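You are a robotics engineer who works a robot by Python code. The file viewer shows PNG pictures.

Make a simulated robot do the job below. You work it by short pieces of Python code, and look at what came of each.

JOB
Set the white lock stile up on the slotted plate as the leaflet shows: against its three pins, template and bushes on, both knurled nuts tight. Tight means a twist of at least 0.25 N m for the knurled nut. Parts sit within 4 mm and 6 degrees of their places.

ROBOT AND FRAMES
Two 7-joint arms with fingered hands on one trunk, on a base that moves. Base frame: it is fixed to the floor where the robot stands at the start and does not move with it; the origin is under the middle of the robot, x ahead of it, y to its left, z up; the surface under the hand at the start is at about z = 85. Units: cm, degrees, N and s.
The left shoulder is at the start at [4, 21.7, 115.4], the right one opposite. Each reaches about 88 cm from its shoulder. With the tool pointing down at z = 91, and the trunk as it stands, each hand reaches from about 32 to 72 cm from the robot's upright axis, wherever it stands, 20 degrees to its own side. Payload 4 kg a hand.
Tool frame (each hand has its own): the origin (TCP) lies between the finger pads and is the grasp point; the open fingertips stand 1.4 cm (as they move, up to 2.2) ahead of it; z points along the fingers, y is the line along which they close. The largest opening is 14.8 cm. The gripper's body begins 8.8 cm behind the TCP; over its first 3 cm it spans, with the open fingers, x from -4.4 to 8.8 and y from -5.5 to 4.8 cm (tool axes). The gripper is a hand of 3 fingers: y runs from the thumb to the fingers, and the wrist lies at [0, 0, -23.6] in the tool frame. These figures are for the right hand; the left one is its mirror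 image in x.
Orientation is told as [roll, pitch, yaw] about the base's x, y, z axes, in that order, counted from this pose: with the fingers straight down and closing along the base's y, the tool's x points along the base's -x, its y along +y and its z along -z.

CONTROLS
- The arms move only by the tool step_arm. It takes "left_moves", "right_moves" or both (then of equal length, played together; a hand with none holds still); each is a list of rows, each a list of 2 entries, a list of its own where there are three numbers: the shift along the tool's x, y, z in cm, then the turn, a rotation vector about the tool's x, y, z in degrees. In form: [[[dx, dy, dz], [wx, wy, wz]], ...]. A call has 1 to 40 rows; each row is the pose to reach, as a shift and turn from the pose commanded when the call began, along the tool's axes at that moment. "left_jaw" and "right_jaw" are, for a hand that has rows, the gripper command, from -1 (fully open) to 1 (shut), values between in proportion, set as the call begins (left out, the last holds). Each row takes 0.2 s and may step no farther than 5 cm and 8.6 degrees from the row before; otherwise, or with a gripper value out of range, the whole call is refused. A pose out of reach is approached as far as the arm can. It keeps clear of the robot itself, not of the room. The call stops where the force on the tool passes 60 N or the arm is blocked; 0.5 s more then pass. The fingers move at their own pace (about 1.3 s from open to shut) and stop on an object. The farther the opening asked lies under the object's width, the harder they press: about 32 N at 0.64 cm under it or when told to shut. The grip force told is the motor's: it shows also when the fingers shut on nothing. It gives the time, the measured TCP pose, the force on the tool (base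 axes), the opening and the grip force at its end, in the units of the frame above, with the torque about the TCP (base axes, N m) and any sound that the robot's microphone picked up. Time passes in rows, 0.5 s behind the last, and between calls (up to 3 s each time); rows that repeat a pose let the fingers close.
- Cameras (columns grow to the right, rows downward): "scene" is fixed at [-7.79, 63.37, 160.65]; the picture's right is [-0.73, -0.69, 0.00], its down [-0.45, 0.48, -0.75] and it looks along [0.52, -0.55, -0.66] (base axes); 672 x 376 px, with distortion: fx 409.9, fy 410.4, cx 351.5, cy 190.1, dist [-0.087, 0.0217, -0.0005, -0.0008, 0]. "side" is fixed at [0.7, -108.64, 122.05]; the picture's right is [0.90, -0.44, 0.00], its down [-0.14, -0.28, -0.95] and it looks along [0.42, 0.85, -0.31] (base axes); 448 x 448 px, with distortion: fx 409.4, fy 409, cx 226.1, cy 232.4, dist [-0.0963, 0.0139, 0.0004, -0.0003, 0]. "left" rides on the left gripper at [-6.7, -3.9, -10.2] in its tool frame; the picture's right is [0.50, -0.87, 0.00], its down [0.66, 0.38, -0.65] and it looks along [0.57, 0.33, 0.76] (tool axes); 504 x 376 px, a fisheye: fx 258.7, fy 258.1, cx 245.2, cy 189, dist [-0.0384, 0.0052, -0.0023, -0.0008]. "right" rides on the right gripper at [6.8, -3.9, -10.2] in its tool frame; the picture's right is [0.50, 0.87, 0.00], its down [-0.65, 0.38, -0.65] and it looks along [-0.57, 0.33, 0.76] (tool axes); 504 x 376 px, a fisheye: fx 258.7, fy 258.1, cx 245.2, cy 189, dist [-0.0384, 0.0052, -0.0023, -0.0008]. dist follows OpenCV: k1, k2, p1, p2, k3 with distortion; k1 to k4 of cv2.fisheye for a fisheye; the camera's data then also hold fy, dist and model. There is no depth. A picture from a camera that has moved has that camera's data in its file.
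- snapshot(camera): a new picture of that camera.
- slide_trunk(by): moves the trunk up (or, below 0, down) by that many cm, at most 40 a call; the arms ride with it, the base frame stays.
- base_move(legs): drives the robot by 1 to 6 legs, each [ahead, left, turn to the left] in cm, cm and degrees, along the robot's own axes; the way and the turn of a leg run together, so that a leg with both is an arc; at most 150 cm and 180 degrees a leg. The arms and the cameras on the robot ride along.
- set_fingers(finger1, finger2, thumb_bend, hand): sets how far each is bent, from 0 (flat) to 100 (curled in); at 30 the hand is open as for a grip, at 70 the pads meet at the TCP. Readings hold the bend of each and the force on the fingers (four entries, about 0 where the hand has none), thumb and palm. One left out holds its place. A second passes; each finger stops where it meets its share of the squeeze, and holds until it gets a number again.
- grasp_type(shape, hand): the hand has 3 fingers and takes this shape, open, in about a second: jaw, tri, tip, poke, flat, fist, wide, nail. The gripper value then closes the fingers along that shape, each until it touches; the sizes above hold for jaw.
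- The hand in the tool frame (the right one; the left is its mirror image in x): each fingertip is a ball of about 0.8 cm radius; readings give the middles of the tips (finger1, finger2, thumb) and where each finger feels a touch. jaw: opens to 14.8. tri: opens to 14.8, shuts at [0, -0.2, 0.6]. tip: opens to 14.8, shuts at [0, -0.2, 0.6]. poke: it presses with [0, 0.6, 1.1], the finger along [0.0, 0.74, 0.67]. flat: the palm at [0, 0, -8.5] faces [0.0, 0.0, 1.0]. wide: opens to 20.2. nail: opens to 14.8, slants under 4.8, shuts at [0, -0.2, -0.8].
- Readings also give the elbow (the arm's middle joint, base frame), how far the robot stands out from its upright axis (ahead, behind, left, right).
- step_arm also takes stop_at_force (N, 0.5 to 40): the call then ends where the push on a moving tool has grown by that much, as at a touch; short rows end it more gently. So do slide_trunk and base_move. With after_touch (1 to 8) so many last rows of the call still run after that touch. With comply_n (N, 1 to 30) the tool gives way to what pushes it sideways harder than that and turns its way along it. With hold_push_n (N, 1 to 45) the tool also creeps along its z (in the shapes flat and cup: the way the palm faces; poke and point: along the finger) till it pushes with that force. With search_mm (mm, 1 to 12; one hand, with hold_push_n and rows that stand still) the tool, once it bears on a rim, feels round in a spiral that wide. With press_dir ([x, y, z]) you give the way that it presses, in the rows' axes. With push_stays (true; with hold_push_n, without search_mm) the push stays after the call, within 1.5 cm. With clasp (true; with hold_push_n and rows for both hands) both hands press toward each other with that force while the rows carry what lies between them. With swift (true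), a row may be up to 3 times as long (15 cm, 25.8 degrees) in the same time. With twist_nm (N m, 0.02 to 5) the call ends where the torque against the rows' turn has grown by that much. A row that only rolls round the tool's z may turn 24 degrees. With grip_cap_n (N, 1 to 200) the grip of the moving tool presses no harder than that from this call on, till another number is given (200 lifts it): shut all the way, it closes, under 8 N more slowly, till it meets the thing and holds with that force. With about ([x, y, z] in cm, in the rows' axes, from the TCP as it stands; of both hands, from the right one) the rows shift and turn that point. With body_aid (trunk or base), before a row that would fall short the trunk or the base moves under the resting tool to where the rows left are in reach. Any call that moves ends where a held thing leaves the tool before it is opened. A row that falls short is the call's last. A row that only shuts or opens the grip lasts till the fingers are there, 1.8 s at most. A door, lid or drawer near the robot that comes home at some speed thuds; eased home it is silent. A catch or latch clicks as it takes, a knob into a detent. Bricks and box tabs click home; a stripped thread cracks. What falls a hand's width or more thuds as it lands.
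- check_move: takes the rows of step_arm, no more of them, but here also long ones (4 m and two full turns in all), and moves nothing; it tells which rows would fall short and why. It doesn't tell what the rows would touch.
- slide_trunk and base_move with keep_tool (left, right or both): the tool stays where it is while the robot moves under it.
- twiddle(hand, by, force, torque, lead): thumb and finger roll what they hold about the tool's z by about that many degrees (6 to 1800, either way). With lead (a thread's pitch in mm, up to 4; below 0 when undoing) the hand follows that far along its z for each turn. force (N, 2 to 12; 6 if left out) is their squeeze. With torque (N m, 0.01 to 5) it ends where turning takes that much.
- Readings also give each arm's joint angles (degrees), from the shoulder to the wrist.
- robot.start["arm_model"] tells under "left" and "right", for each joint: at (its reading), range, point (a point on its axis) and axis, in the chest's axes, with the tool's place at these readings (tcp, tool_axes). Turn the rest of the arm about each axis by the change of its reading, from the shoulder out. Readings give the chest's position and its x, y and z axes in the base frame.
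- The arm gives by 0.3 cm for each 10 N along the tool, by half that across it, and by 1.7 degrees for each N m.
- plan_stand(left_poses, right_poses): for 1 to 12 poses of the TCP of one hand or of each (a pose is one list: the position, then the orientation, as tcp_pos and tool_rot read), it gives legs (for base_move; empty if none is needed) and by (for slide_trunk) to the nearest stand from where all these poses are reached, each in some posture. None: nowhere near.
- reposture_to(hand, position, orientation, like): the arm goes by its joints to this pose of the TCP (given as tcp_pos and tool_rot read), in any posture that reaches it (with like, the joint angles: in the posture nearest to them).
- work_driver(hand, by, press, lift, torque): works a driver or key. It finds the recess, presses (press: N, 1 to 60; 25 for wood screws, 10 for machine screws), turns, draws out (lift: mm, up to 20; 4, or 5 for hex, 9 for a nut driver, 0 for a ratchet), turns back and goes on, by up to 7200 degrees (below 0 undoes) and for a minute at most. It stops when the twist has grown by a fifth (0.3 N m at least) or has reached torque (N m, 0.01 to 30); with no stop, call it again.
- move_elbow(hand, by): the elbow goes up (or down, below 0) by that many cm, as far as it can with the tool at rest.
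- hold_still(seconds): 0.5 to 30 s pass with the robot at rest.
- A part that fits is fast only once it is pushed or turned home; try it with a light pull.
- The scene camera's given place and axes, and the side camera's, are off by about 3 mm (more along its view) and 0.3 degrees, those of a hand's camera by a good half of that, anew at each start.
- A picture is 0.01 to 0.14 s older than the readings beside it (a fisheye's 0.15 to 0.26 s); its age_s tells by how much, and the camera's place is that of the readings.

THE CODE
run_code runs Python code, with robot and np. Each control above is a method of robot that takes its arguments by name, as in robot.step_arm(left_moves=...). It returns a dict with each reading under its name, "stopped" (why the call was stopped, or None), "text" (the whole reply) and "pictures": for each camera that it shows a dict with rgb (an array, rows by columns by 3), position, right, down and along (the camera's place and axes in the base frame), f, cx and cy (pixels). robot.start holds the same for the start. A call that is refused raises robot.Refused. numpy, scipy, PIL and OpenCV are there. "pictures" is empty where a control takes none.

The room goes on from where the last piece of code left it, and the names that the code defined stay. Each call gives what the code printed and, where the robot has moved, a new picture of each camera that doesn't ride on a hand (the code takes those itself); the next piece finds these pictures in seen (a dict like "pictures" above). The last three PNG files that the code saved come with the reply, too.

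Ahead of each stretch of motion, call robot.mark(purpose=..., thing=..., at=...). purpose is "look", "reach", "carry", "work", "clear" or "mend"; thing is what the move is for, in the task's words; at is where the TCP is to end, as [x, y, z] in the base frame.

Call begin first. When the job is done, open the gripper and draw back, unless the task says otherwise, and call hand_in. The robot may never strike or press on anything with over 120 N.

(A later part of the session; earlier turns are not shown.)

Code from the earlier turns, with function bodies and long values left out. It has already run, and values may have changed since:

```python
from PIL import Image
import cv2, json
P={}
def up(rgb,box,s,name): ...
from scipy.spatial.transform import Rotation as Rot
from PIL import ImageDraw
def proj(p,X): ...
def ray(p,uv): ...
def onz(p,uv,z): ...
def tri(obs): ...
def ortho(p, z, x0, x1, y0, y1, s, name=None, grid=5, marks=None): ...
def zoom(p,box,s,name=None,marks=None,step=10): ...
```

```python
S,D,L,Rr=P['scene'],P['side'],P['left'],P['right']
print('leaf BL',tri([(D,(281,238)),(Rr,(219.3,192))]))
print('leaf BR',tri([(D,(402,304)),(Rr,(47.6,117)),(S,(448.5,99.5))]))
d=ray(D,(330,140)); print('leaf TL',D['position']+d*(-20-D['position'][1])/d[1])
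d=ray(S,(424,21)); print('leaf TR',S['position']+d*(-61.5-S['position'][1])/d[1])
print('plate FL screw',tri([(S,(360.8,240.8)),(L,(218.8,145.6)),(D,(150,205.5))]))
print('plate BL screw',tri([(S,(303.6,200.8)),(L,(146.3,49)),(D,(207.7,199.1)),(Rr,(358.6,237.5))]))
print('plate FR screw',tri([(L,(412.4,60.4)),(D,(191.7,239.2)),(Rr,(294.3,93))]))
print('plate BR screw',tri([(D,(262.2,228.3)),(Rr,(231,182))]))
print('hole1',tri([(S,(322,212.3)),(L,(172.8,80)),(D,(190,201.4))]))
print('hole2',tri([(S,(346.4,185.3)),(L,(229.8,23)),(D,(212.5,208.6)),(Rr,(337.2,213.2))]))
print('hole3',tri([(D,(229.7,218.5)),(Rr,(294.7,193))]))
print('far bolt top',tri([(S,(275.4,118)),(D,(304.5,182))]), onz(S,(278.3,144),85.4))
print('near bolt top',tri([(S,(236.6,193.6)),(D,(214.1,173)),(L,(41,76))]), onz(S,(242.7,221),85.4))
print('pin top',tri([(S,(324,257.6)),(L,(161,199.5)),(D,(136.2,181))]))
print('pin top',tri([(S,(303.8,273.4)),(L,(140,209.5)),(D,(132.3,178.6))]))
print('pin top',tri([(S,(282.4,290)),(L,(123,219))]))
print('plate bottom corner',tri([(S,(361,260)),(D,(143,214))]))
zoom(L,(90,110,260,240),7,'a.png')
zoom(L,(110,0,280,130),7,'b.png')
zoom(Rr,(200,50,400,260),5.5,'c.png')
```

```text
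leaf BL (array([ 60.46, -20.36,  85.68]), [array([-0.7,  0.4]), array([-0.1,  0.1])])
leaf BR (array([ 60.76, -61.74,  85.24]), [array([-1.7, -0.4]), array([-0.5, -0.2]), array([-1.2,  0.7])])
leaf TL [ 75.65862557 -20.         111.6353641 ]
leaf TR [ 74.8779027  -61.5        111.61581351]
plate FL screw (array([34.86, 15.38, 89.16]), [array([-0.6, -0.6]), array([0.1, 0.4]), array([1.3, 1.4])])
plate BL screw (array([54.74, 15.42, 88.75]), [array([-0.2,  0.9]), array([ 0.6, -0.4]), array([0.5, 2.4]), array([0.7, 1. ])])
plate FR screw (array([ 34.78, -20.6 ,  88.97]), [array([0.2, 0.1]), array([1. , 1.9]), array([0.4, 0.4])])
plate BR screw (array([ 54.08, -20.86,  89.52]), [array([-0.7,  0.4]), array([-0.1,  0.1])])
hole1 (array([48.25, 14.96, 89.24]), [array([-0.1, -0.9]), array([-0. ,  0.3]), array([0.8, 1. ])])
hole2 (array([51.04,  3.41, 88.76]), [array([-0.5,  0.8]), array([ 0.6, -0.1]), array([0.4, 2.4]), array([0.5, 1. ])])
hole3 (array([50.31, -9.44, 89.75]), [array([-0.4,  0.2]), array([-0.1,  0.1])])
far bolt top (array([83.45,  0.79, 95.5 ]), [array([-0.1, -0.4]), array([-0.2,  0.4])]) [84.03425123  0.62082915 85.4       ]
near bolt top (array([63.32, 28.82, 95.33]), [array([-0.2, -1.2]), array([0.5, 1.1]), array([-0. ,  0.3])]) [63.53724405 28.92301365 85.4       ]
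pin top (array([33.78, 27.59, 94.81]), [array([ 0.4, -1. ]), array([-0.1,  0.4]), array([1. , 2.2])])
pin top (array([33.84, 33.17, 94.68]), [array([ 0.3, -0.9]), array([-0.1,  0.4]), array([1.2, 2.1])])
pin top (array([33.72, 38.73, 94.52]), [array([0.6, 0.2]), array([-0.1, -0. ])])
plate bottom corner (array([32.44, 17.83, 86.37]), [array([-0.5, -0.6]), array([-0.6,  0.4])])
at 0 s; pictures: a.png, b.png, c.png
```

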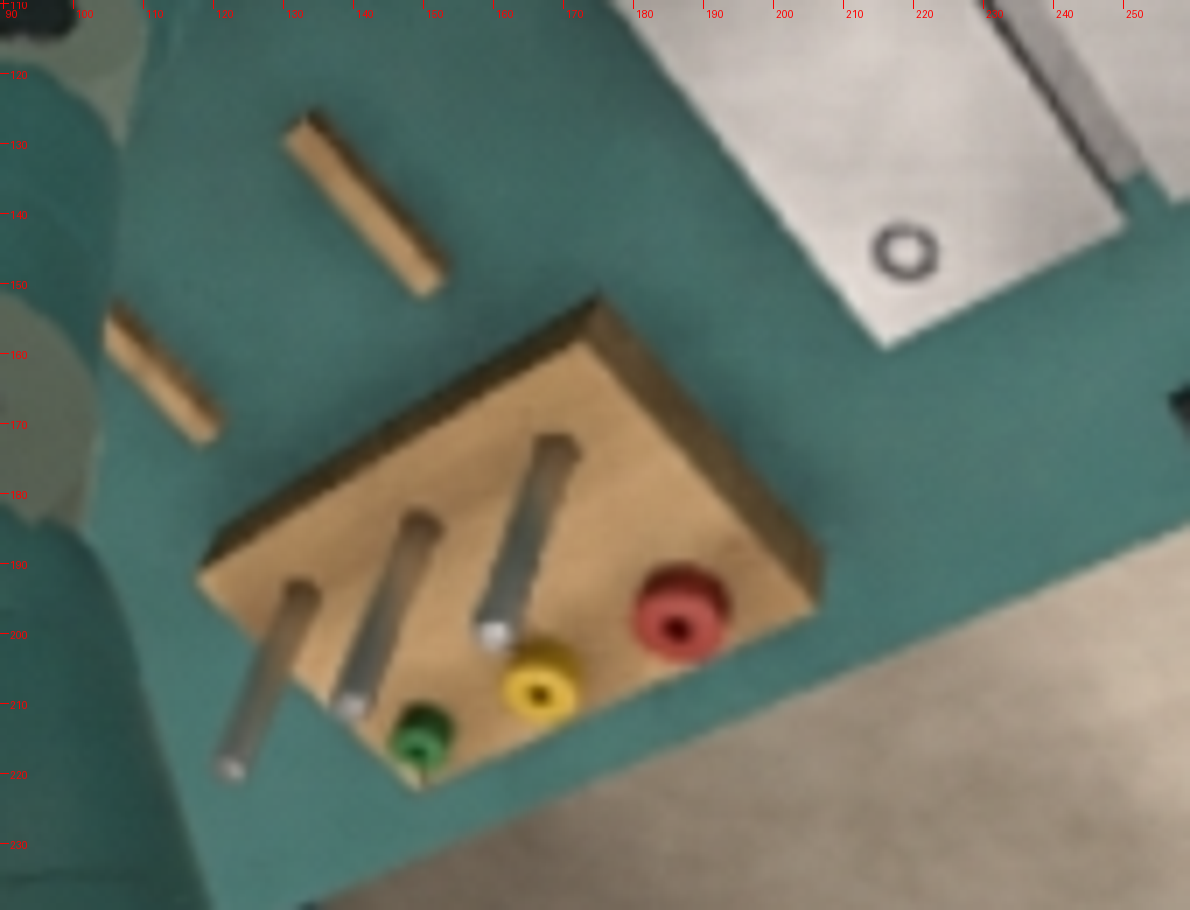

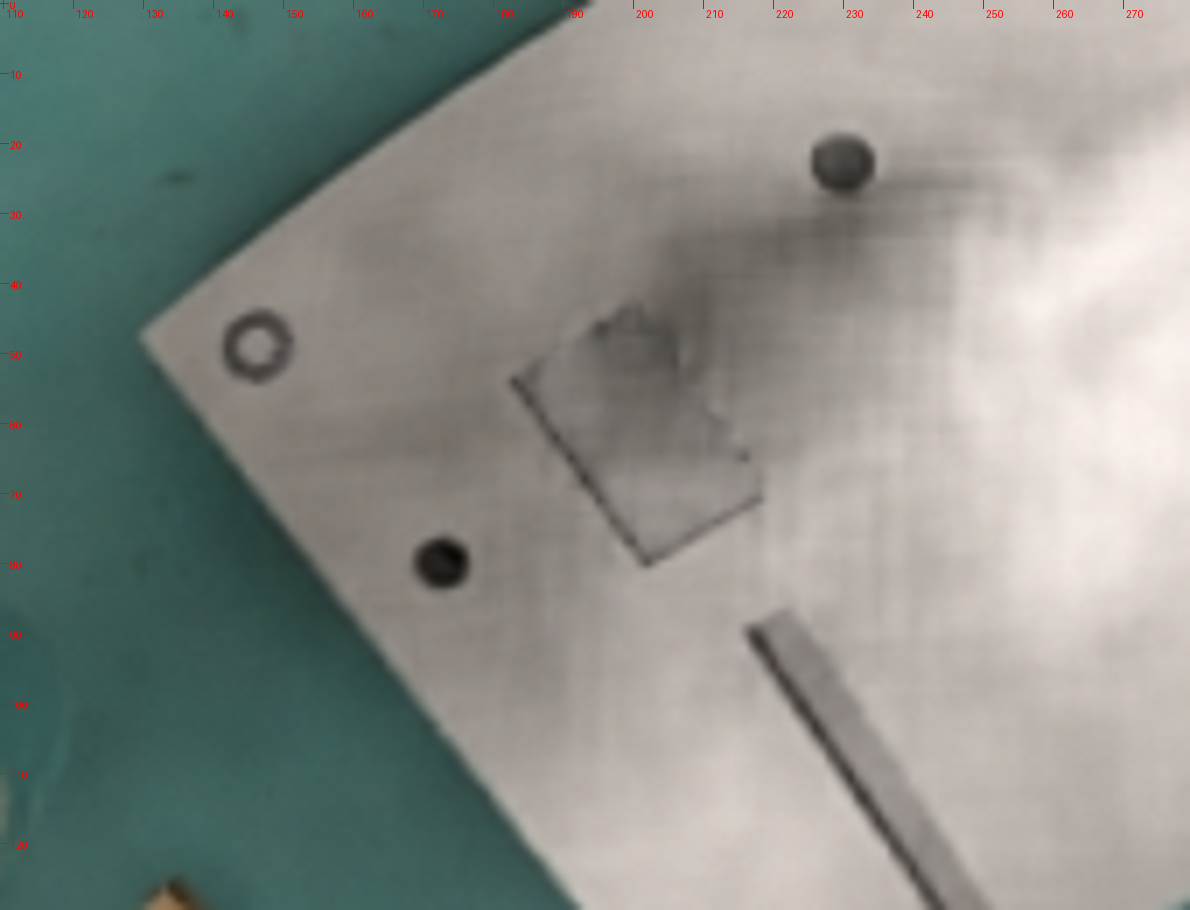

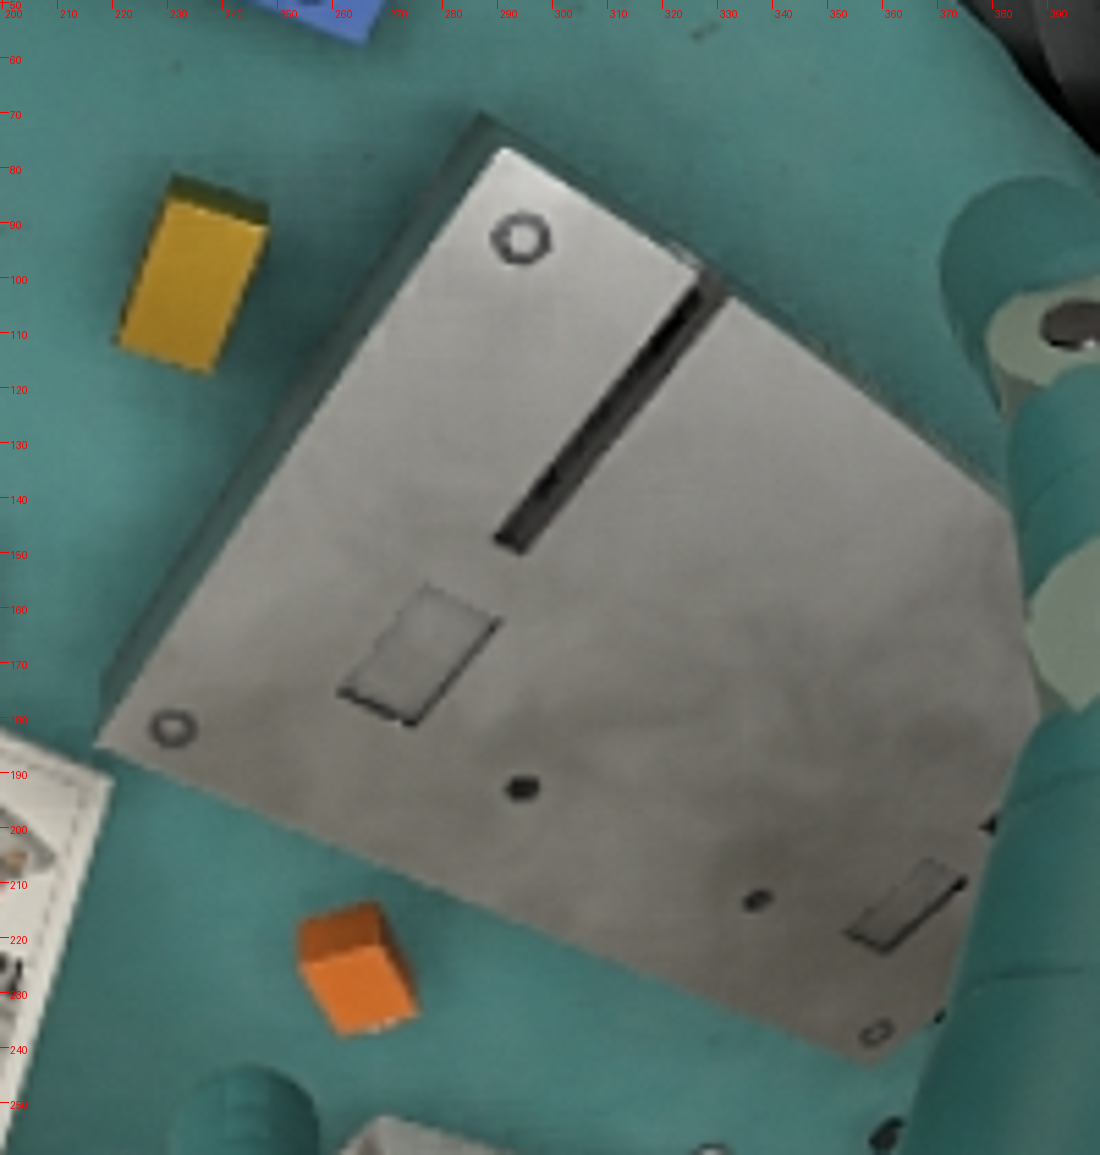

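```python
from scipy.spatial.transform import Slerp
R0=np.diag([-1.,1,-1])
def RPY(r,p,y): return Rot.from_euler('xyz',[r,p,y],degrees=True).as_matrix()@R0
def toRPY(R): return Rot.from_matrix(R@R0).as_euler('xyz',degrees=True)
def YAW(y): return RPY(0,0,y)
def rv(v): return Rot.from_rotvec(np.radians(np.asarray(v,float))).as_matrix()
ST=dict(robot.start)
LOG=[]
def upd(r):
    for k,v in r.items():
        if k not in('pictures',): ST[k]=v
    return r
def pose(h): return np.array(ST[h+'_tcp_pos'],float),RPY(*ST[h+'_tool_rot'])
def dense(p0,Rs,wps,rnd):
    # polyline in pose space with rounded corners -> dense samples
    Ps=[p0]+[np.array(w[0],float) for w in wps]; Qs=[Rs]
    for w in wps: Qs.append(Qs[-1] if w[1] is None else w[1])
    seg=[max(np.linalg.norm(Ps[i+1]-Ps[i]),np.degrees(Rot.from_matrix(Qs[i].T@Qs[i+1]).magnitude())*5/8.6,1e-4) for i in range(len(wps))]
    s=np.r_[0,np.cumsum(seg)]; sl=Slerp(s,Rot.from_matrix(np.array(Qs))); Ps=np.array(Ps)
    f=lambda t:(np.array([np.interp(t,s,Ps[:,k]) for k in range(3)]),sl(np.clip(t,0,s[-1])))
    rad=[0]+[min(rnd,seg[i]*.45,seg[i+1]*.45) for i in range(len(wps)-1)]+[0]
    def g(t):
        for i in range(1,len(wps)):
            if abs(t-s[i])<rad[i]:
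                u=(t-s[i]+rad[i])/(2*rad[i]); a,qa=f(s[i]-rad[i]); b,qb=f(s[i]); c,qc=f(s[i]+rad[i])
                ra=(qb.inv()*qa).as_rotvec(); rc=(qb.inv()*qc).as_rotvec()
                return (1-u)**2*a+2*u*(1-u)*b+u*u*c,(qb*Rot.from_rotvec((1-u)**2*ra+u*u*rc)).as_matrix()
        a,q=f(t); return a,q.as_matrix()
    return g,s[-1]
def profile(n):
    if n<4: v=np.ones(n)
    else:
        v=np.ones(n); v[0]=.5; v[-1]=.35; v[-2]=.7
    return np.cumsum(v)/v.sum()
def nrows(Ls,step):
    n=1
    while np.max(np.diff(np.r_[0,profile(n)]))*Ls>step: n+=1
    return n
def mkrows(h,g,Ls,n,base=None):
    p0,Rs=base or pose(h); out=[]
    for u in profile(n):
        p,R=g(u*Ls)
        out.append([[float(x) for x in Rs.T@(p-p0)],[float(x) for x in np.degrees(Rot.from_matrix(Rs.T@R).as_rotvec())]])
    return out
def plan(left=None,right=None,step=4.4,rnd=3,hold=0,nmin=1):
    G={}
    for h,w in(('left',left),('right',right)):
        if w: G[h]=dense(*pose(h),w,rnd)
    n=max(nmin,max(nrows(v[1],step) for v in G.values()))
    kw={}
    for h,(g,Ls) in G.items():
        rows=mkrows(h,g,Ls,n); kw[h+'_moves']=rows+[rows[-1]]*hold
    return kw
def show(hs=('left','right')):
    for h in hs:
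        print(h,'pos',ST[h+'_tcp_pos'],'rot',ST[h+'_tool_rot'],'F',ST[h+'_ft_force'],'T',ST[h+'_wrist_torque'],'gap',ST[h+'_finger_gap'],'grip',ST[h+'_grip_force'])
        print('   tips',ST[h+'_fingertips'],'ff',ST[h+'_finger forces'],'q',ST[h+'_joint angles'],'elb',ST[h+'_elbow'])
def go(left=None,right=None,step=4.4,rnd=3,hold=0,nmin=1,quiet=False,**kw):
    k=plan(left,right,step,rnd,hold,nmin); k.update(kw)
    r=upd(robot.step_arm(**k)); LOG.append(r['text'])
    if r['stopped']: print('STOPPED',r['stopped'])
    extra=[l for l in r['text'].split('\n') if l.split(':')[0] not in r and l.strip()]
    if extra: print('|'.join(extra))
    for kk in r:
        if kk not in robot.start and kk not in ('pictures','text','stopped','taken'): print('  ',kk,r[kk])
    if not quiet: show([h for h,w in(('left',left),('right',right)) if w])
    return r
def chk(left=None,right=None,step=4.4,rnd=3):
    r=robot.check_move(**plan(left,right,step,rnd)); print(r['text']); return r
PICS=[]
def snap(c):
    p=robot.snapshot(camera=c)['pictures'][c]
    if c in('left','right'): p['tcp']=pose(c); p['tips']=np.array(ST[c+'_fingertips'])
    p['cam']=c; p['id']=len(PICS); PICS.append(p); return p
for c in P:
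    p=P[c]; p['cam']=c; p['id']=len(PICS); PICS.append(p)
    if c in('left','right'): p['tcp']=pose(c); p['tips']=np.array(ST[c+'_fingertips'])
chk(left=[([33.75,27.6,101],YAW(0))],right=[([52,-42,101],rv([0,-15,0])@YAW(-30))])
print(robot.plan_stand(left_poses=[[83.7,0.7,94,0,0,0]])['text'])
print(robot.plan_stand(right_poses=[[83.7,0.7,94,0,0,0]])['text'])
print(robot.plan_stand(left_poses=[[76.5,18,87,0,0,90]])['text'])
print(robot.plan_stand(left_poses=[[24,7,86,0,0,90]])['text'])
```

```text
every row is in reach
left fingertips at the last pose, as now bent (base frame): [[40.8, 32.0, 100.4], [26.6, 32.0, 100.4], [33.7, 19.7, 100.4]]
right fingertips at the last pose, as now bent (base frame): [[48.1, -34.8, 99.5], [59.9, -41.9, 102.7], [48.1, -49.0, 99.5]]
legs: None
by: None
legs: None
by: None
legs: [[0.0, 7.5, 0.0], [0.0, 0.0, -60.0]]
by: -10.0
legs: [[-7.5, 0.0, 0.0]]
by: 0.0
at 0 s; pictures: scene, side
```

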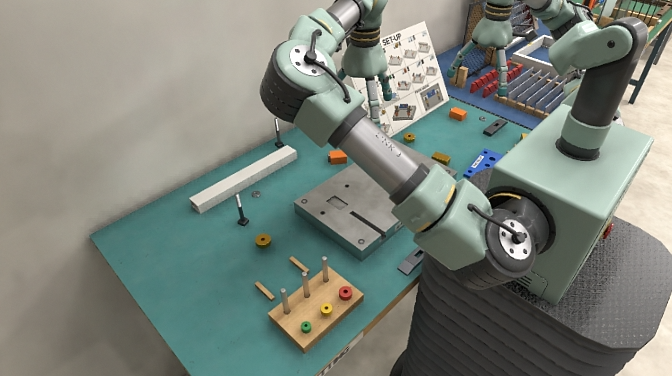

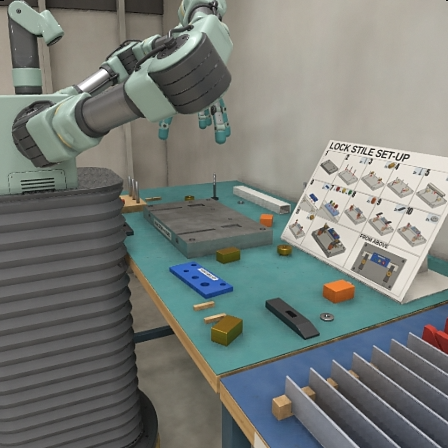

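```python
CAMT={}
for h in('left','right'):
    p=P[h]; t,R=p['tcp']
    CAMT[h]=(R.T@(p['position']-t),R.T@np.array([p['right'],p['down'],p['along']]).T)
    print(h,CAMT[h])
def vcam(h,t,R):
    p=dict(P[h]); o,A=CAMT[h]; p['position']=np.array(t)+R@o; M=R@A
    p['right'],p['down'],p['along']=M.T; return p
LB=np.array([60.6,-20.3,85.4]); LU=np.array([14.7,0,26.2]); LU/=np.linalg.norm(LU); LY=np.array([0,-1.,0])
def leaf(a,b): return LB+a*LY+b*LU
def simleaf(t,R,name):
    p=vcam('right',t,R); im=Image.fromarray(P['right']['rgb']).resize((1008,752)); d=ImageDraw.Draw(im)
    for b in (0,9,17.7,26.4,30):
        d.line([tuple(2*proj(p,leaf(a,b))) for a in np.linspace(0,41.5,20)],fill='red',width=2)
    for a in np.linspace(0,41.5,6):
        d.line([tuple(2*proj(p,leaf(a,b))) for b in np.linspace(0,30,20)],fill='red',width=2)
    im.save(name); print(p['position'])
simleaf([54,-45,104],rv([0,-40,0])@YAW(-30),'a.png')
simleaf([56,-50,100],rv([0,-30,0])@YAW(-30),'b.png')
chk(right=[([54,-45,104],rv([0,-40,0])@YAW(-30))])
```

```text
left (array([ -6.91132541,  -3.74427227, -10.22418732]), array([[ 0.49982451,  0.65646905,  0.56502073],
       [-0.86616056,  0.37768583,  0.3272835 ],
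       [ 0.00144472, -0.65301247,  0.7573769 ]]))
right (array([  6.8 ,  -3.88, -10.14]), array([[ 0.5007, -0.6565, -0.5642],
       [ 0.8656,  0.3777,  0.3287],
       [-0.0026, -0.6531,  0.7574]]))
[ 41.48479257 -44.96017857 106.73532398]
[ 44.14991072 -49.96017857 104.86701122]
every row is in reach
right fingertips at the last pose, as now bent (base frame): [[51.1, -37.8, 101.0], [60.5, -44.9, 108.9], [51.1, -52.0, 101.0]]
at 0 s; pictures: scene, side, a.png, b.png
```

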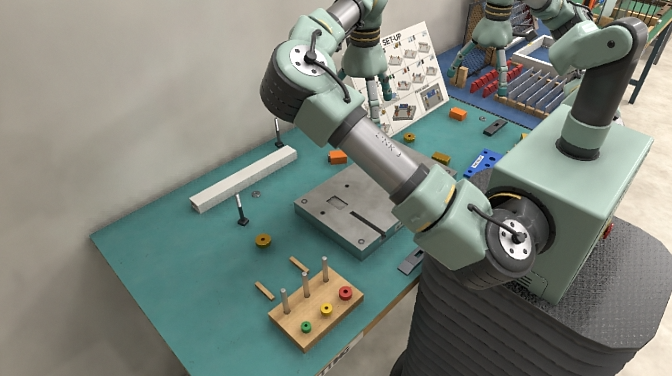

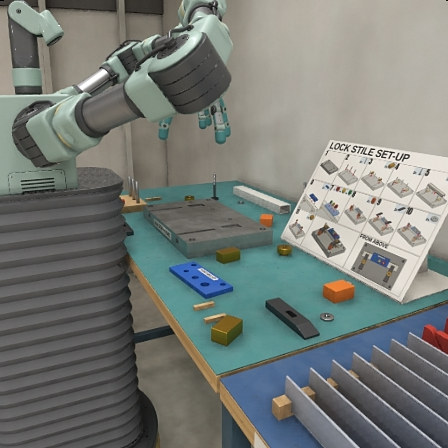

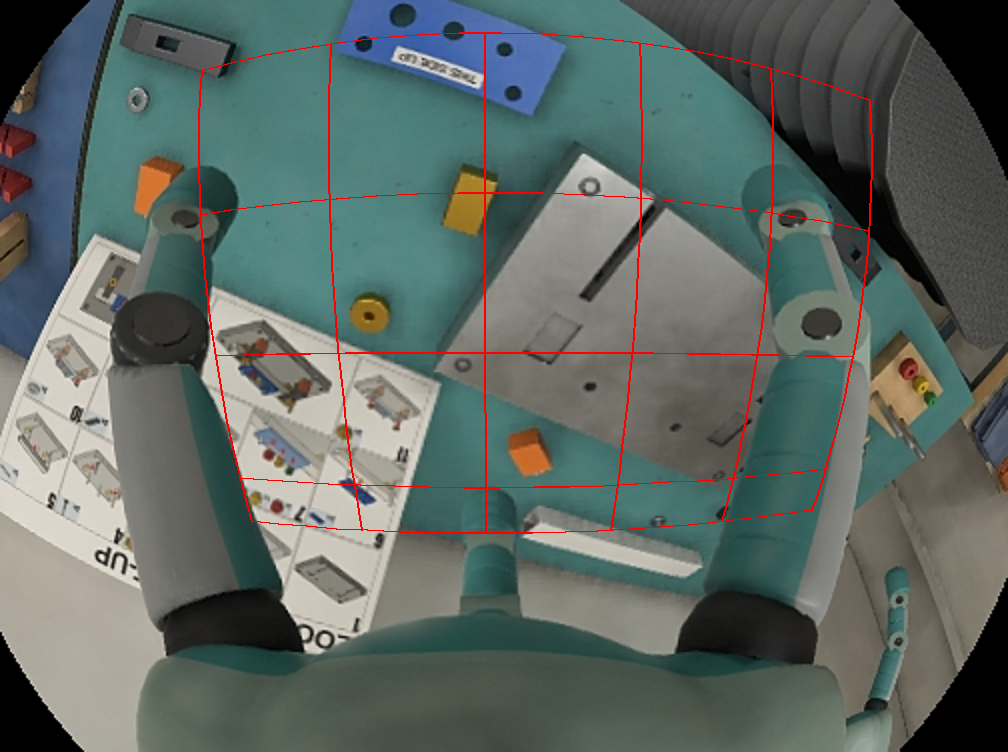

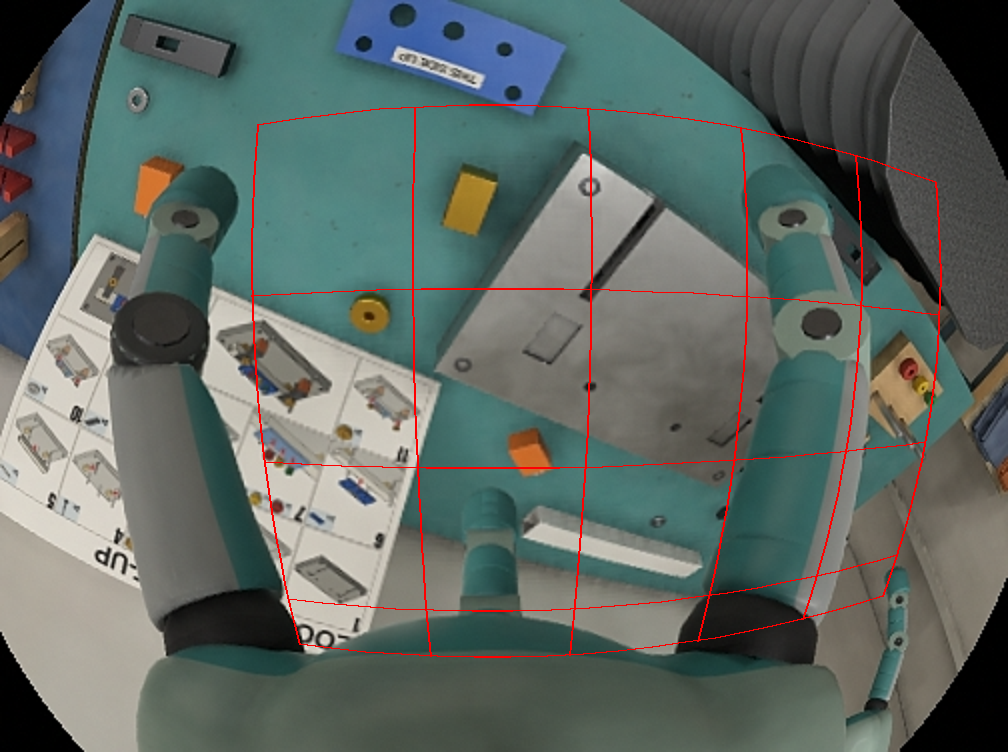

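```python
def J(gap): return float(np.clip(1-2*gap/14.8,-1,1))
def leafrect(p,a0,a1,b0,b1,s,name=None):
    aa=a0+(np.arange(int((a1-a0)*s))+.5)/s; bb=b1-(np.arange(int((b1-b0)*s))+.5)/s
    X=LB+aa[None,:,None]*LY+bb[:,None,None]*LU
    U=proj(p,X).astype(np.float32)
    im=Image.fromarray(cv2.remap(p['rgb'],U[...,0],U[...,1],cv2.INTER_LANCZOS4))
    if name: im.save(name)
    return im
robot.mark(purpose='look',thing='leaflet',at=[59,-52,99.5])
r=go(left=[([34.5,26,104],YAW(0)),([33.75,27.6,99],YAW(0))],right=[([59,-52,99.5],rv([0,-35,0])@YAW(-30))],left_jaw=J(5))
pl=snap('left'); pr=snap('right')
for h,p in(('left',pl),('right',pr)):
    t,R=p['tcp']; print(R.T@(p['position']-t))
leafrect(pr,8,43,-1,29,38,'a.png')
leafrect(pr,24,42,-0.5,10,75,'b.png')
zoom(pl,(0,0,504,376),2.5,'c.png',step=50)
```

```text
left joints allow a turn about the tool's z of [120.0, -260.0]
   right joints allow a turn about the tool's z of [60.0, -290.0]
left pos [33.58, 27.81, 98.99] rot [-0.1, 0.1, 0.1] F [-0.8, 0.0, 0.4] T [0.0, 0.01, -0.02] gap 4.93 grip 0.0
   tips [[-2.77, 1.56, 0.7], [2.76, 1.68, 0.57], [0.03, -3.31, 0.64]] ff [0.1, 0.0, 0.0, 0.1, 0.0, 0.0] q [112.0, 64.3, -100.0, 136.1, -111.7, 109.3, -54.1] elb [21.37, 53.15, 121.97]
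right pos [58.88, -51.74, 99.41] rot [19.4, -29.8, -35.0] F [-0.1, 0.3, -0.4] T [-0.01, -0.01, 0.0] gap 14.76 grip 0.2
   tips [[7.04, 4.08, 0.56], [-7.1, 4.11, 0.64], [-0.03, -8.22, 0.59]] ff [0.1, 0.0, 0.1, 0.0, 0.0, 0.0] q [78.2, 72.3, -67.3, 87.7, -125.4, 79.3, 112.6] elb [17.73, -55.77, 113.89]
[ -6.85557936  -3.759907   -10.25543421]
[  6.71831839  -3.95556118 -10.28590461]
at 3 s; pictures: scene, side, a.png, b.png, c.png
```

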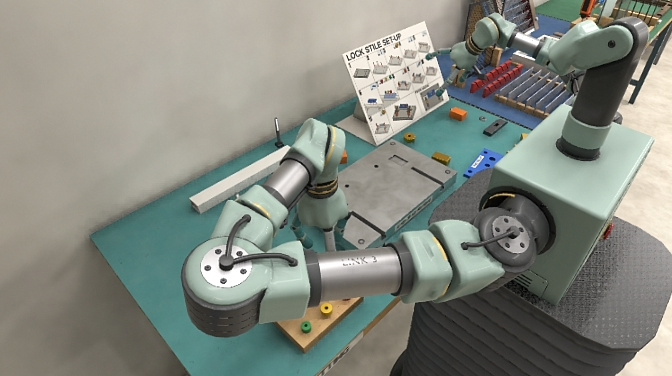

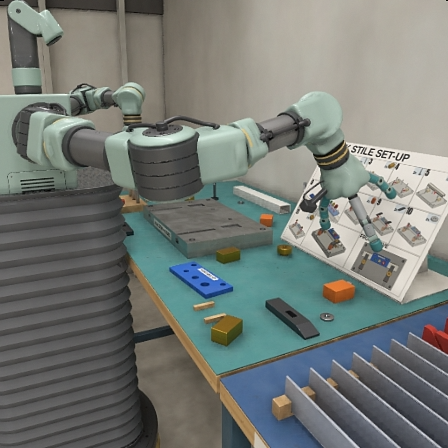

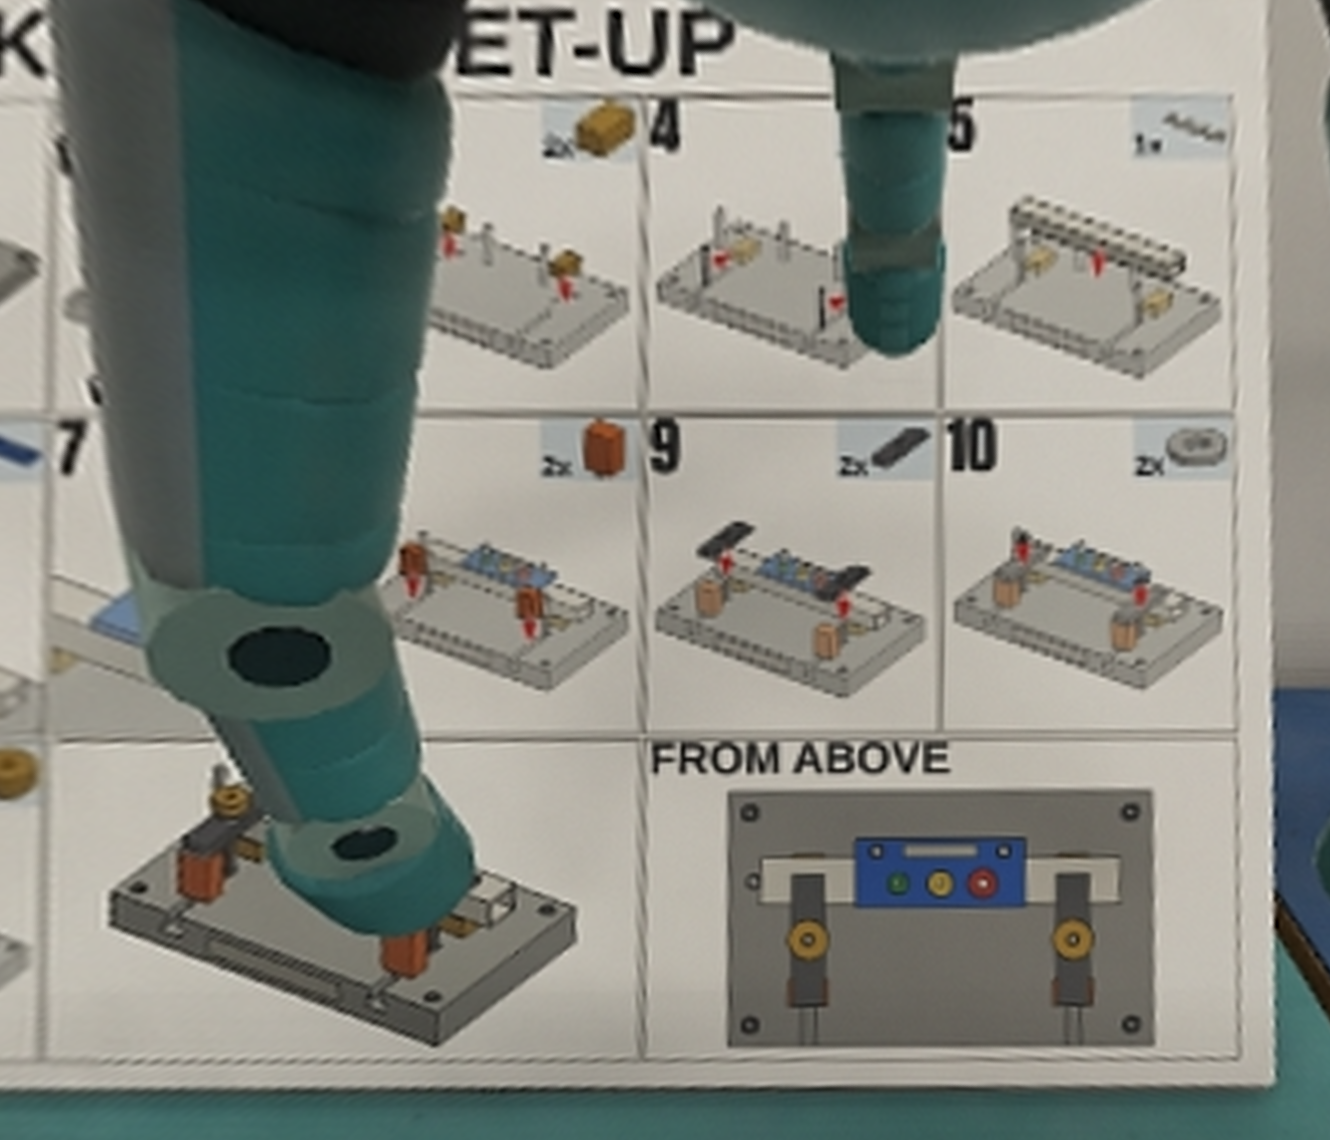

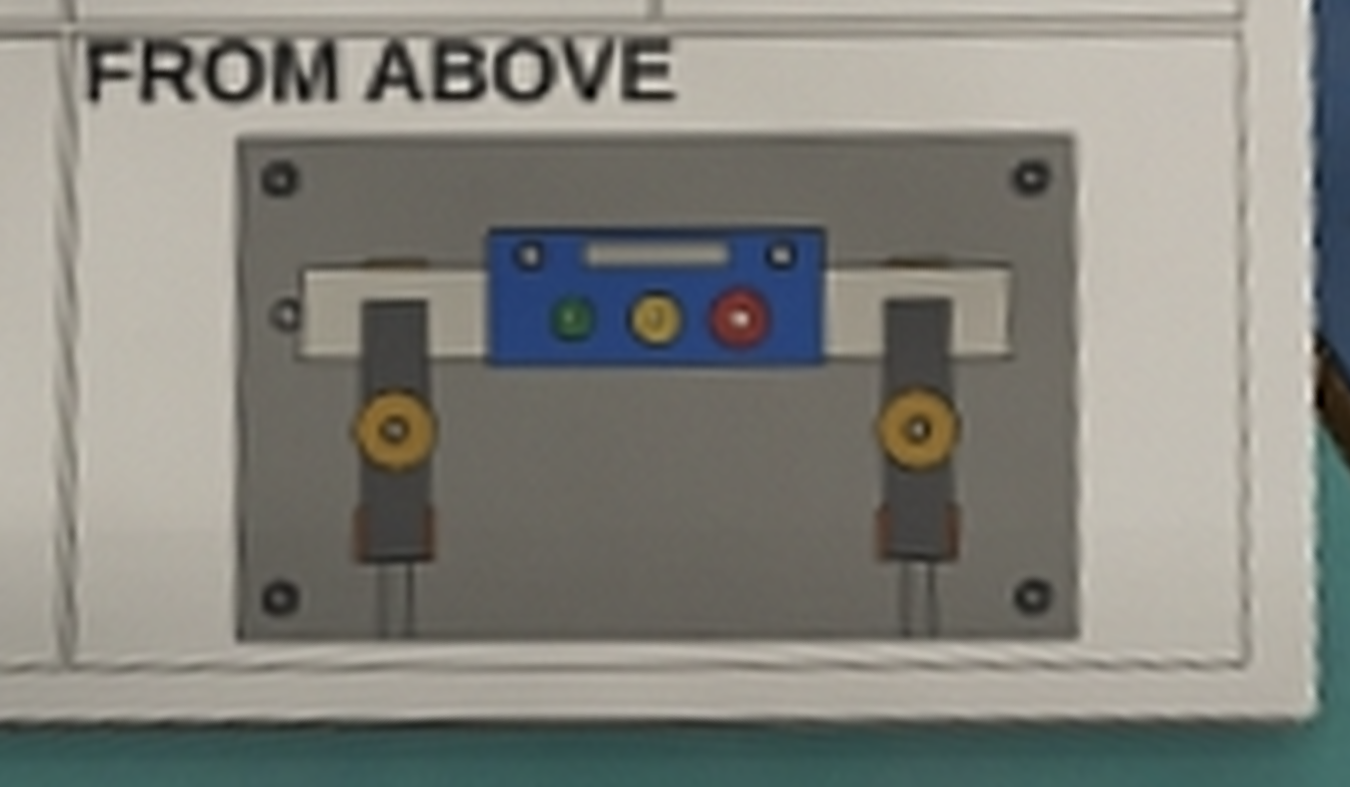

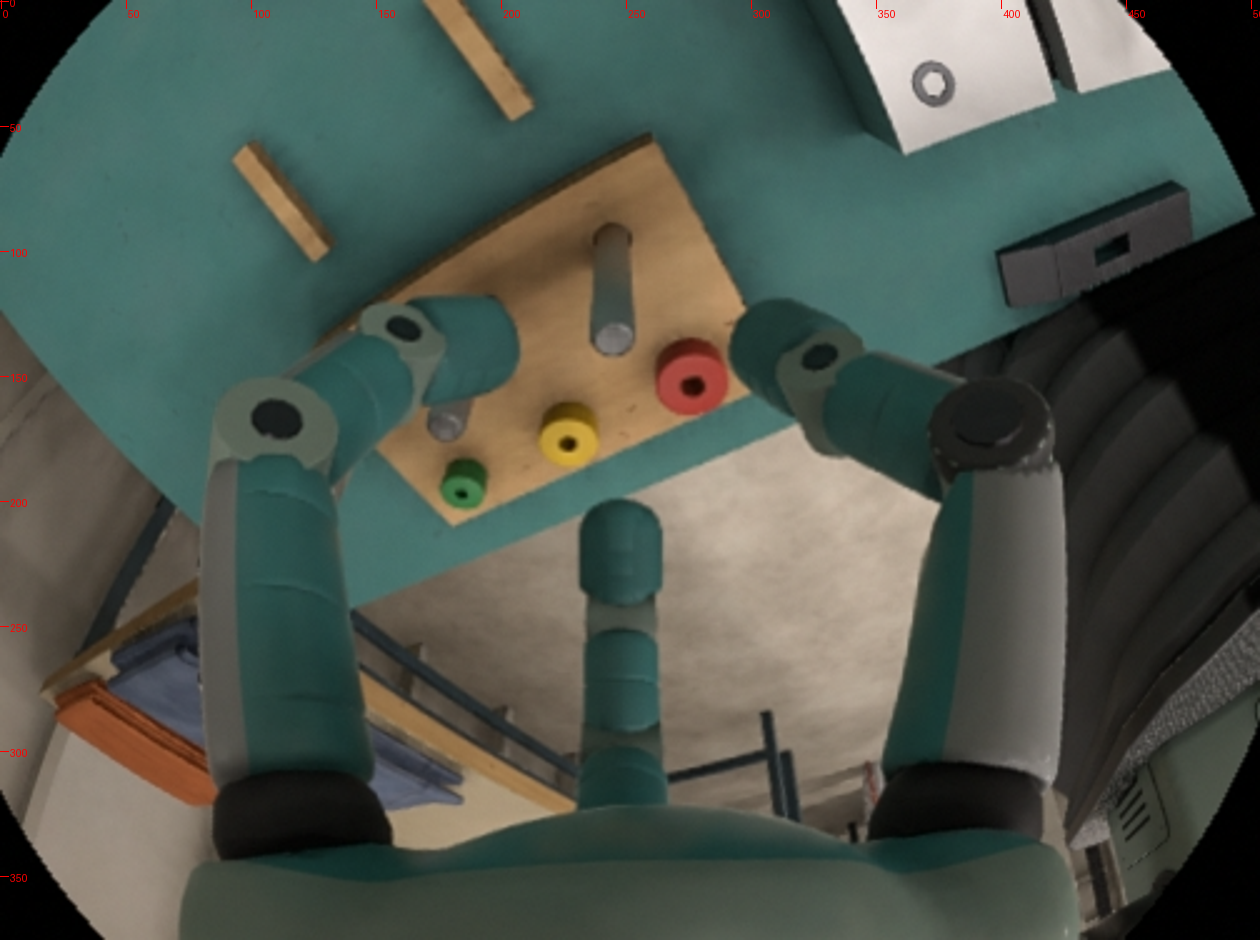

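```python
print(LOG[-1])
ps=snap('scene'); pd=snap('side')
from scipy.optimize import least_squares, minimize
from scipy.ndimage import map_coordinates, gaussian_filter
def gray(p):
    if 'g' not in p: p['g']=p['rgb'].astype(float).mean(2)
    return p['g']
def samp(p,X,img=None):
    U=proj(p,X); return map_coordinates(gray(p) if img is None else img,[U[...,1],U[...,0]],order=3 if img is None else 1,mode='nearest')
def ringfit(p,c,r,dr=0.12,sign=1,span=0.8,img=None):
    # circle of radius r on plane z=c[2]; sign=1: darker inside
    a=np.linspace(0,2*np.pi,48,endpoint=False); E=np.stack([np.cos(a),np.sin(a),0*a],-1)
    G=gaussian_filter(gray(p) if img is None else img,0.5)
    def sc(d):
        C=np.array([c[0]+d[0],c[1]+d[1],c[2]])
        return -sign*np.mean(np.tanh((samp(p,C+E*(r+dr),G)-samp(p,C+E*(r-dr),G))/60))
    gs=np.arange(-span,span+.01,.1)
    b=min(((sc((i,j)),i,j) for i in gs for j in gs))
    o=minimize(sc,b[1:],method='Nelder-Mead',options=dict(xatol=1e-3,fatol=1e-5,initial_simplex=np.array(b[1:])+np.array([[0,0],[.05,0],[0,.05]])))
    C=np.array([c[0]+o.x[0],c[1]+o.x[1],c[2]]); return C,proj(p,C),-o.fun
PLF={'sFL':(-10,18,.8),'sBL':(10,18,.8),'sFR':(-10,-18,.8),'sBR':(10,-18,.8),'h1':(3.4,17.6,.65),'h2':(6.2,6,.65),'h3':(6.2,-6,.65)}
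PC=np.array([44.8,-2.6,89.0])
OBS=[]
def addpl(p,names,span=.8):
    for n in names:
        f=PLF[n]; C,uv,q=ringfit(cor(p),PC+[f[0],f[1],0],f[2],span=span)
        print(p['id'],p['cam'],n,(C-PC-[f[0],f[1],0]).round(2),uv.round(1),round(q,2)); OBS.append((p['id'],n,uv))
CAL={c:np.zeros(6) for c in('scene','side','left','right')}
def cor(p,e=None):
    e=CAL[p['cam']] if e is None else e
    A=np.array([p['right'],p['down'],p['along']]).T
    q=dict(p); q['position']=p['position']+A@e[:3]; B=A@rv(e[3:]); q['right'],q['down'],q['along']=B.T
    return q
addpl(S,['sFL','sBL','h1','h2']); addpl(L,['sFL','sBL','sFR','h1','h2']); addpl(Rr,['sFR','sBR','sBL','h2','h3']); addpl(pl,['sFL']); addpl(ps,['sFL','sFR','sBR','h3'])
zoom(pl,(160,60,320,220),7,'a.png')
```

```text
t: 3.4
left_tcp_pos: [33.58, 27.81, 98.99]
left_tool_rot: [-0.1, 0.1, 0.1]
left_ft_force: [-0.8, 0.0, 0.4]
left_wrist_torque: [0.0, 0.01, -0.02]
left_finger_gap: 4.93
left_grip_force: 0.0
left_shape: jaw
left_bend: [57.0, 57.0, 57.0]
left_finger forces: [0.1, 0.0, 0.0, 0.1, 0.0, 0.0]
left_fingertips: [[-2.77, 1.56, 0.7], [2.76, 1.68, 0.57], [0.03, -3.31, 0.64]]
left_joint angles: [112.0, 64.3, -100.0, 136.1, -111.7, 109.3, -54.1]
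left_elbow: [21.37, 53.15, 121.97]
right_tcp_pos: [58.88, -51.74, 99.41]
right_tool_rot: [19.4, -29.8, -35.0]
right_ft_force: [-0.1, 0.3, -0.4]
right_wrist_torque: [-0.01, -0.01, 0.0]
right_finger_gap: 14.76
right_grip_force: 0.2
right_shape: jaw
right_bend: [30.0, 30.0, 30.0]
right_finger forces: [0.1, 0.0, 0.1, 0.0, 0.0, 0.0]
right_fingertips: [[7.04, 4.08, 0.56], [-7.1, 4.11, 0.64], [-0.03, -8.22, 0.59]]
right_joint angles: [78.2, 72.3, -67.3, 87.7, -125.4, 79.3, 112.6]
right_elbow: [17.73, -55.77, 113.89]
left joints allow a turn about the tool's z of: [120.0, -260.0]
right joints allow a turn about the tool's z of: [60.0, -290.0]
trunk travel left (down, up): [-32.5, 18.1]
robot x, y, heading: [0.3, -0.34, -0.0]
stands out: [67.0, 27.6, 59.7, 62.1]
chest position: [0.41, -0.05, 115.39]
chest axes: [[1.0, 0.0, -0.0035], [0.0, 1.0, 0.0006], [0.0035, -0.0006, 1.0]]
0 scene sFL [-0.15 -0.03  0.  ] [360.8 241. ] 0.49
0 scene sBL [-0.06 -0.09  0.  ] [303.6 200.7] 0.35
0 scene h1 [-0.06 -0.    0.  ] [322.1 212.4] 0.51
0 scene h2 [-0.12 -0.05  0.  ] [346.5 185.6] 0.51
2 left sFL [ 0.04 -0.01  0.  ] [218.9 145.6] 0.7
2 left sBL [-0.06  0.03  0.  ] [146.2  49. ] 0.61
2 left sFR [0.06 0.08 0.  ] [412.2  60.3] 0.63
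2 left h1 [0.07 0.05 0.  ] [172.6  80. ] 0.75
2 left h2 [0.09 0.04 0.  ] [229.9  22.9] 0.73
3 right sFR [-0.06 -0.09  0.  ] [294.5  93. ] 0.77
3 right sBR [-0.36 -0.06  0.  ] [231.  182.1] 0.39
3 right sBL [-0.48 -0.74  0.  ] [358.9 237.5] 0.16
3 right h2 [-0.24 -0.48  0.  ] [337.3 213.4] 0.33
3 right h3 [-0.23 -0.35  0.  ] [294.6 193. ] 0.52
4 left sFL [-0.19  0.13  0.  ] [372.9  33.1] 0.89
6 scene sFL [-0.15 -0.03  0.  ] [360.8 241. ] 0.49
6 scene sFR [-0.29  0.05  0.  ] [447.2 171.5] 0.35
6 scene sBR [-0.16 -0.06  0.  ] [392.  143.1] 0.24
6 scene h3 [-0.13 -0.01  0.  ] [375.7 165.8] 0.57
at 3 s; pictures: a.png
```

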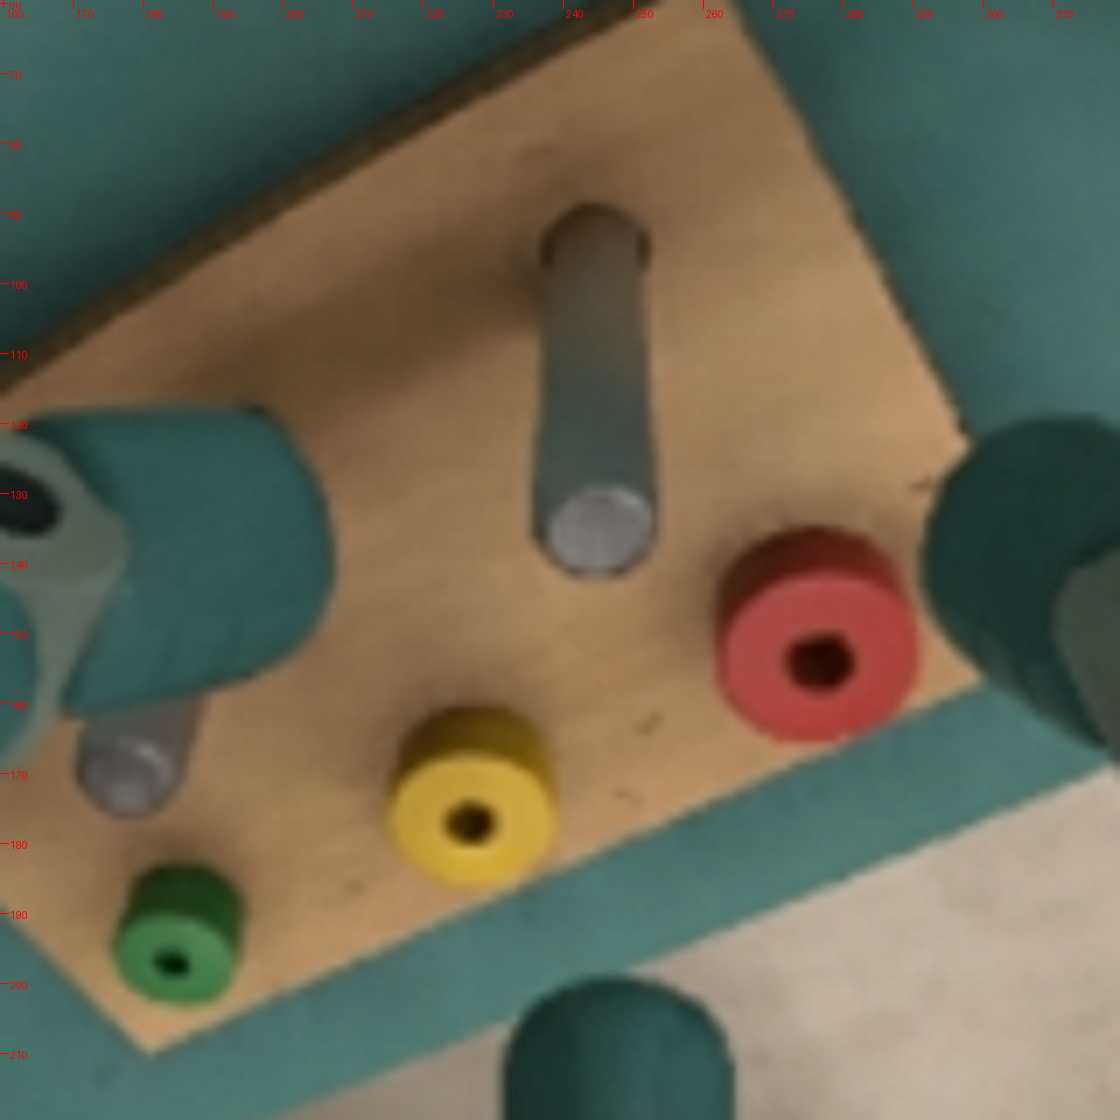

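```python
def ob(p,n,uv): OBS.append((p['id'],n,np.array(uv,float)))
for n,uv in dict(sFL=(150,205.5),sBL=(207.7,199.1),sFR=(191.7,239.2),sBR=(262.2,228.3),h1=(190,201.4),h2=(212.5,208.6),h3=(229.7,218.5),p1=(136.2,181),p2=(132.3,178.6),bfar=(304.5,182),bnear=(214.1,173),lBL=(281,238),lBR=(402,304)).items(): ob(D,n,uv)
for n,uv in dict(p1=(324,257.6),p2=(303.8,273.4),p3=(282.4,290),red=(345,290.7),yel=(325.9,307.3),grn=(305.4,324.8),bfar=(275.4,118),bnear=(236.6,193.6),lBR=(448.5,99.5),r1=(325.2,279.3)).items(): ob(S,n,uv)
for n,uv in dict(p1=(160.3,199.9),p2=(139.8,210.1),p3=(122.7,219.1),red=(186.3,199.1),yel=(166.6,208.5),grn=(149.2,216.7),r1=(168.4,174.6)).items(): ob(L,n,uv)
for n,uv in dict(p1=(245.2,134.8),p3=(178,169.8),red=(276.7,154),yel=(226.7,176.9),grn=(184.1,197),r1=(244.4,95.3)).items(): ob(pl,n,uv)
ob(Rr,'lBL',(219.3,192)); ob(Rr,'lBR',(47.6,117))
FE={}; PLATE=np.array([44.8,-2.6,89,0.])
def plp(X,Y,Z=0,PL=None):
    PL=PLATE if PL is None else PL
    return PL[:3]+rv([0,0,PL[3]])@np.array([X,Y,Z])
def BA(verbose=True):
    global PLATE
    names=sorted({n for _,n,_ in OBS if n not in PLF})
    for n in names:
        if n not in FE: FE[n]=tri([(PICS[i],uv) for i,m,uv in OBS if m==n])[0]
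    cams=list(CAL); hp=sorted({i for i,_,_ in OBS if PICS[i]['cam'] in('left','right')})
    x0=np.r_[np.concatenate([CAL[c] for c in cams]),PLATE,np.concatenate([FE[n] for n in names]),np.zeros(6*len(hp))]
    o=28+3*len(names)
    def res(x,full=False):
        C={c:x[6*i:6*i+6] for i,c in enumerate(cams)}; PL=x[24:28]
        F={n:x[28+3*i:31+3*i] for i,n in enumerate(names)}
        F.update({n:plp(f[0],f[1],0,PL) for n,f in PLF.items()})
        Q={i:cor(PICS[i],C[PICS[i]['cam']]+(x[o+6*hp.index(i):o+6*hp.index(i)+6] if i in hp else 0)) for i in {i for i,_,_ in OBS}}
        e=[proj(Q[i],F[n])-uv for i,n,uv in OBS]
        if full: return e
        pr=[C[c]/np.array([.12]*3+[.15]*3 if c in('left','right') else [.25,.25,.4,.25,.25,.25]) for c in cams]
        return np.r_[np.concatenate(e)/.3,np.concatenate(pr),x[o:]/np.tile([.05]*3+[.06]*3,len(hp)),PL[3]/.3]
    s=least_squares(res,x0,loss='soft_l1'); x=s.x
    for i,c in enumerate(cams): CAL[c]=x[6*i:6*i+6]
    PLATE=x[24:28]
    for i,n in enumerate(names): FE[n]=x[28+3*i:31+3*i]
    sd=np.sqrt(np.diag(np.linalg.inv(s.jac.T@s.jac)))
    if verbose:
        for i,c in enumerate(cams): print(c,CAL[c].round(2),sd[6*i:6*i+6].round(2))
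        print('plate',PLATE.round(2),sd[24:28].round(2))
        print({n:FE[n].round(2).tolist() for n in names})
        print([(i,n,e.round(1).tolist()) for (i,n,_),e in zip(OBS,res(x,True)) if np.abs(e).max()>.6])
BA()
```

```text
scene [ 0.05  0.08  0.15 -0.06 -0.11 -0.12] [0.19 0.2  0.23 0.11 0.11 0.13]
side [ 0.08  0.06  0.27 -0.26  0.02 -0.22] [0.21 0.2  0.31 0.1  0.1  0.13]
left [ 0.   -0.12  0.04 -0.17 -0.02 -0.03] [0.1  0.15 0.11 0.18 0.11 0.11]
right [ 0.04  0.08 -0.33 -0.08  0.04  0.05] [0.11 0.12 0.2  0.14 0.12 0.11]
plate [ 4.472e+01 -2.480e+00  8.884e+01  5.000e-02] [0.14 0.11 0.14 0.09]
{'bfar': [83.68, 0.91, 94.98], 'bnear': [63.23, 29.07, 94.85], 'grn': [27.69, 38.99, 88.96], 'lBL': [61.07, -20.0, 85.09], 'lBR': [61.05, -62.02, 84.97], 'p1': [33.64, 27.98, 94.64], 'p2': [33.66, 33.46, 94.55], 'p3': [32.4, 35.25, 92.05], 'r1': [33.71, 28.03, 87.37], 'red': [27.69, 27.99, 88.93], 'yel': [27.68, 33.5, 88.93]}
[(0, 'p3', [20.0, -0.1]), (2, 'p3', [19.0, -11.1])]
at 3 s; pictures: none, as the robot has not moved
```

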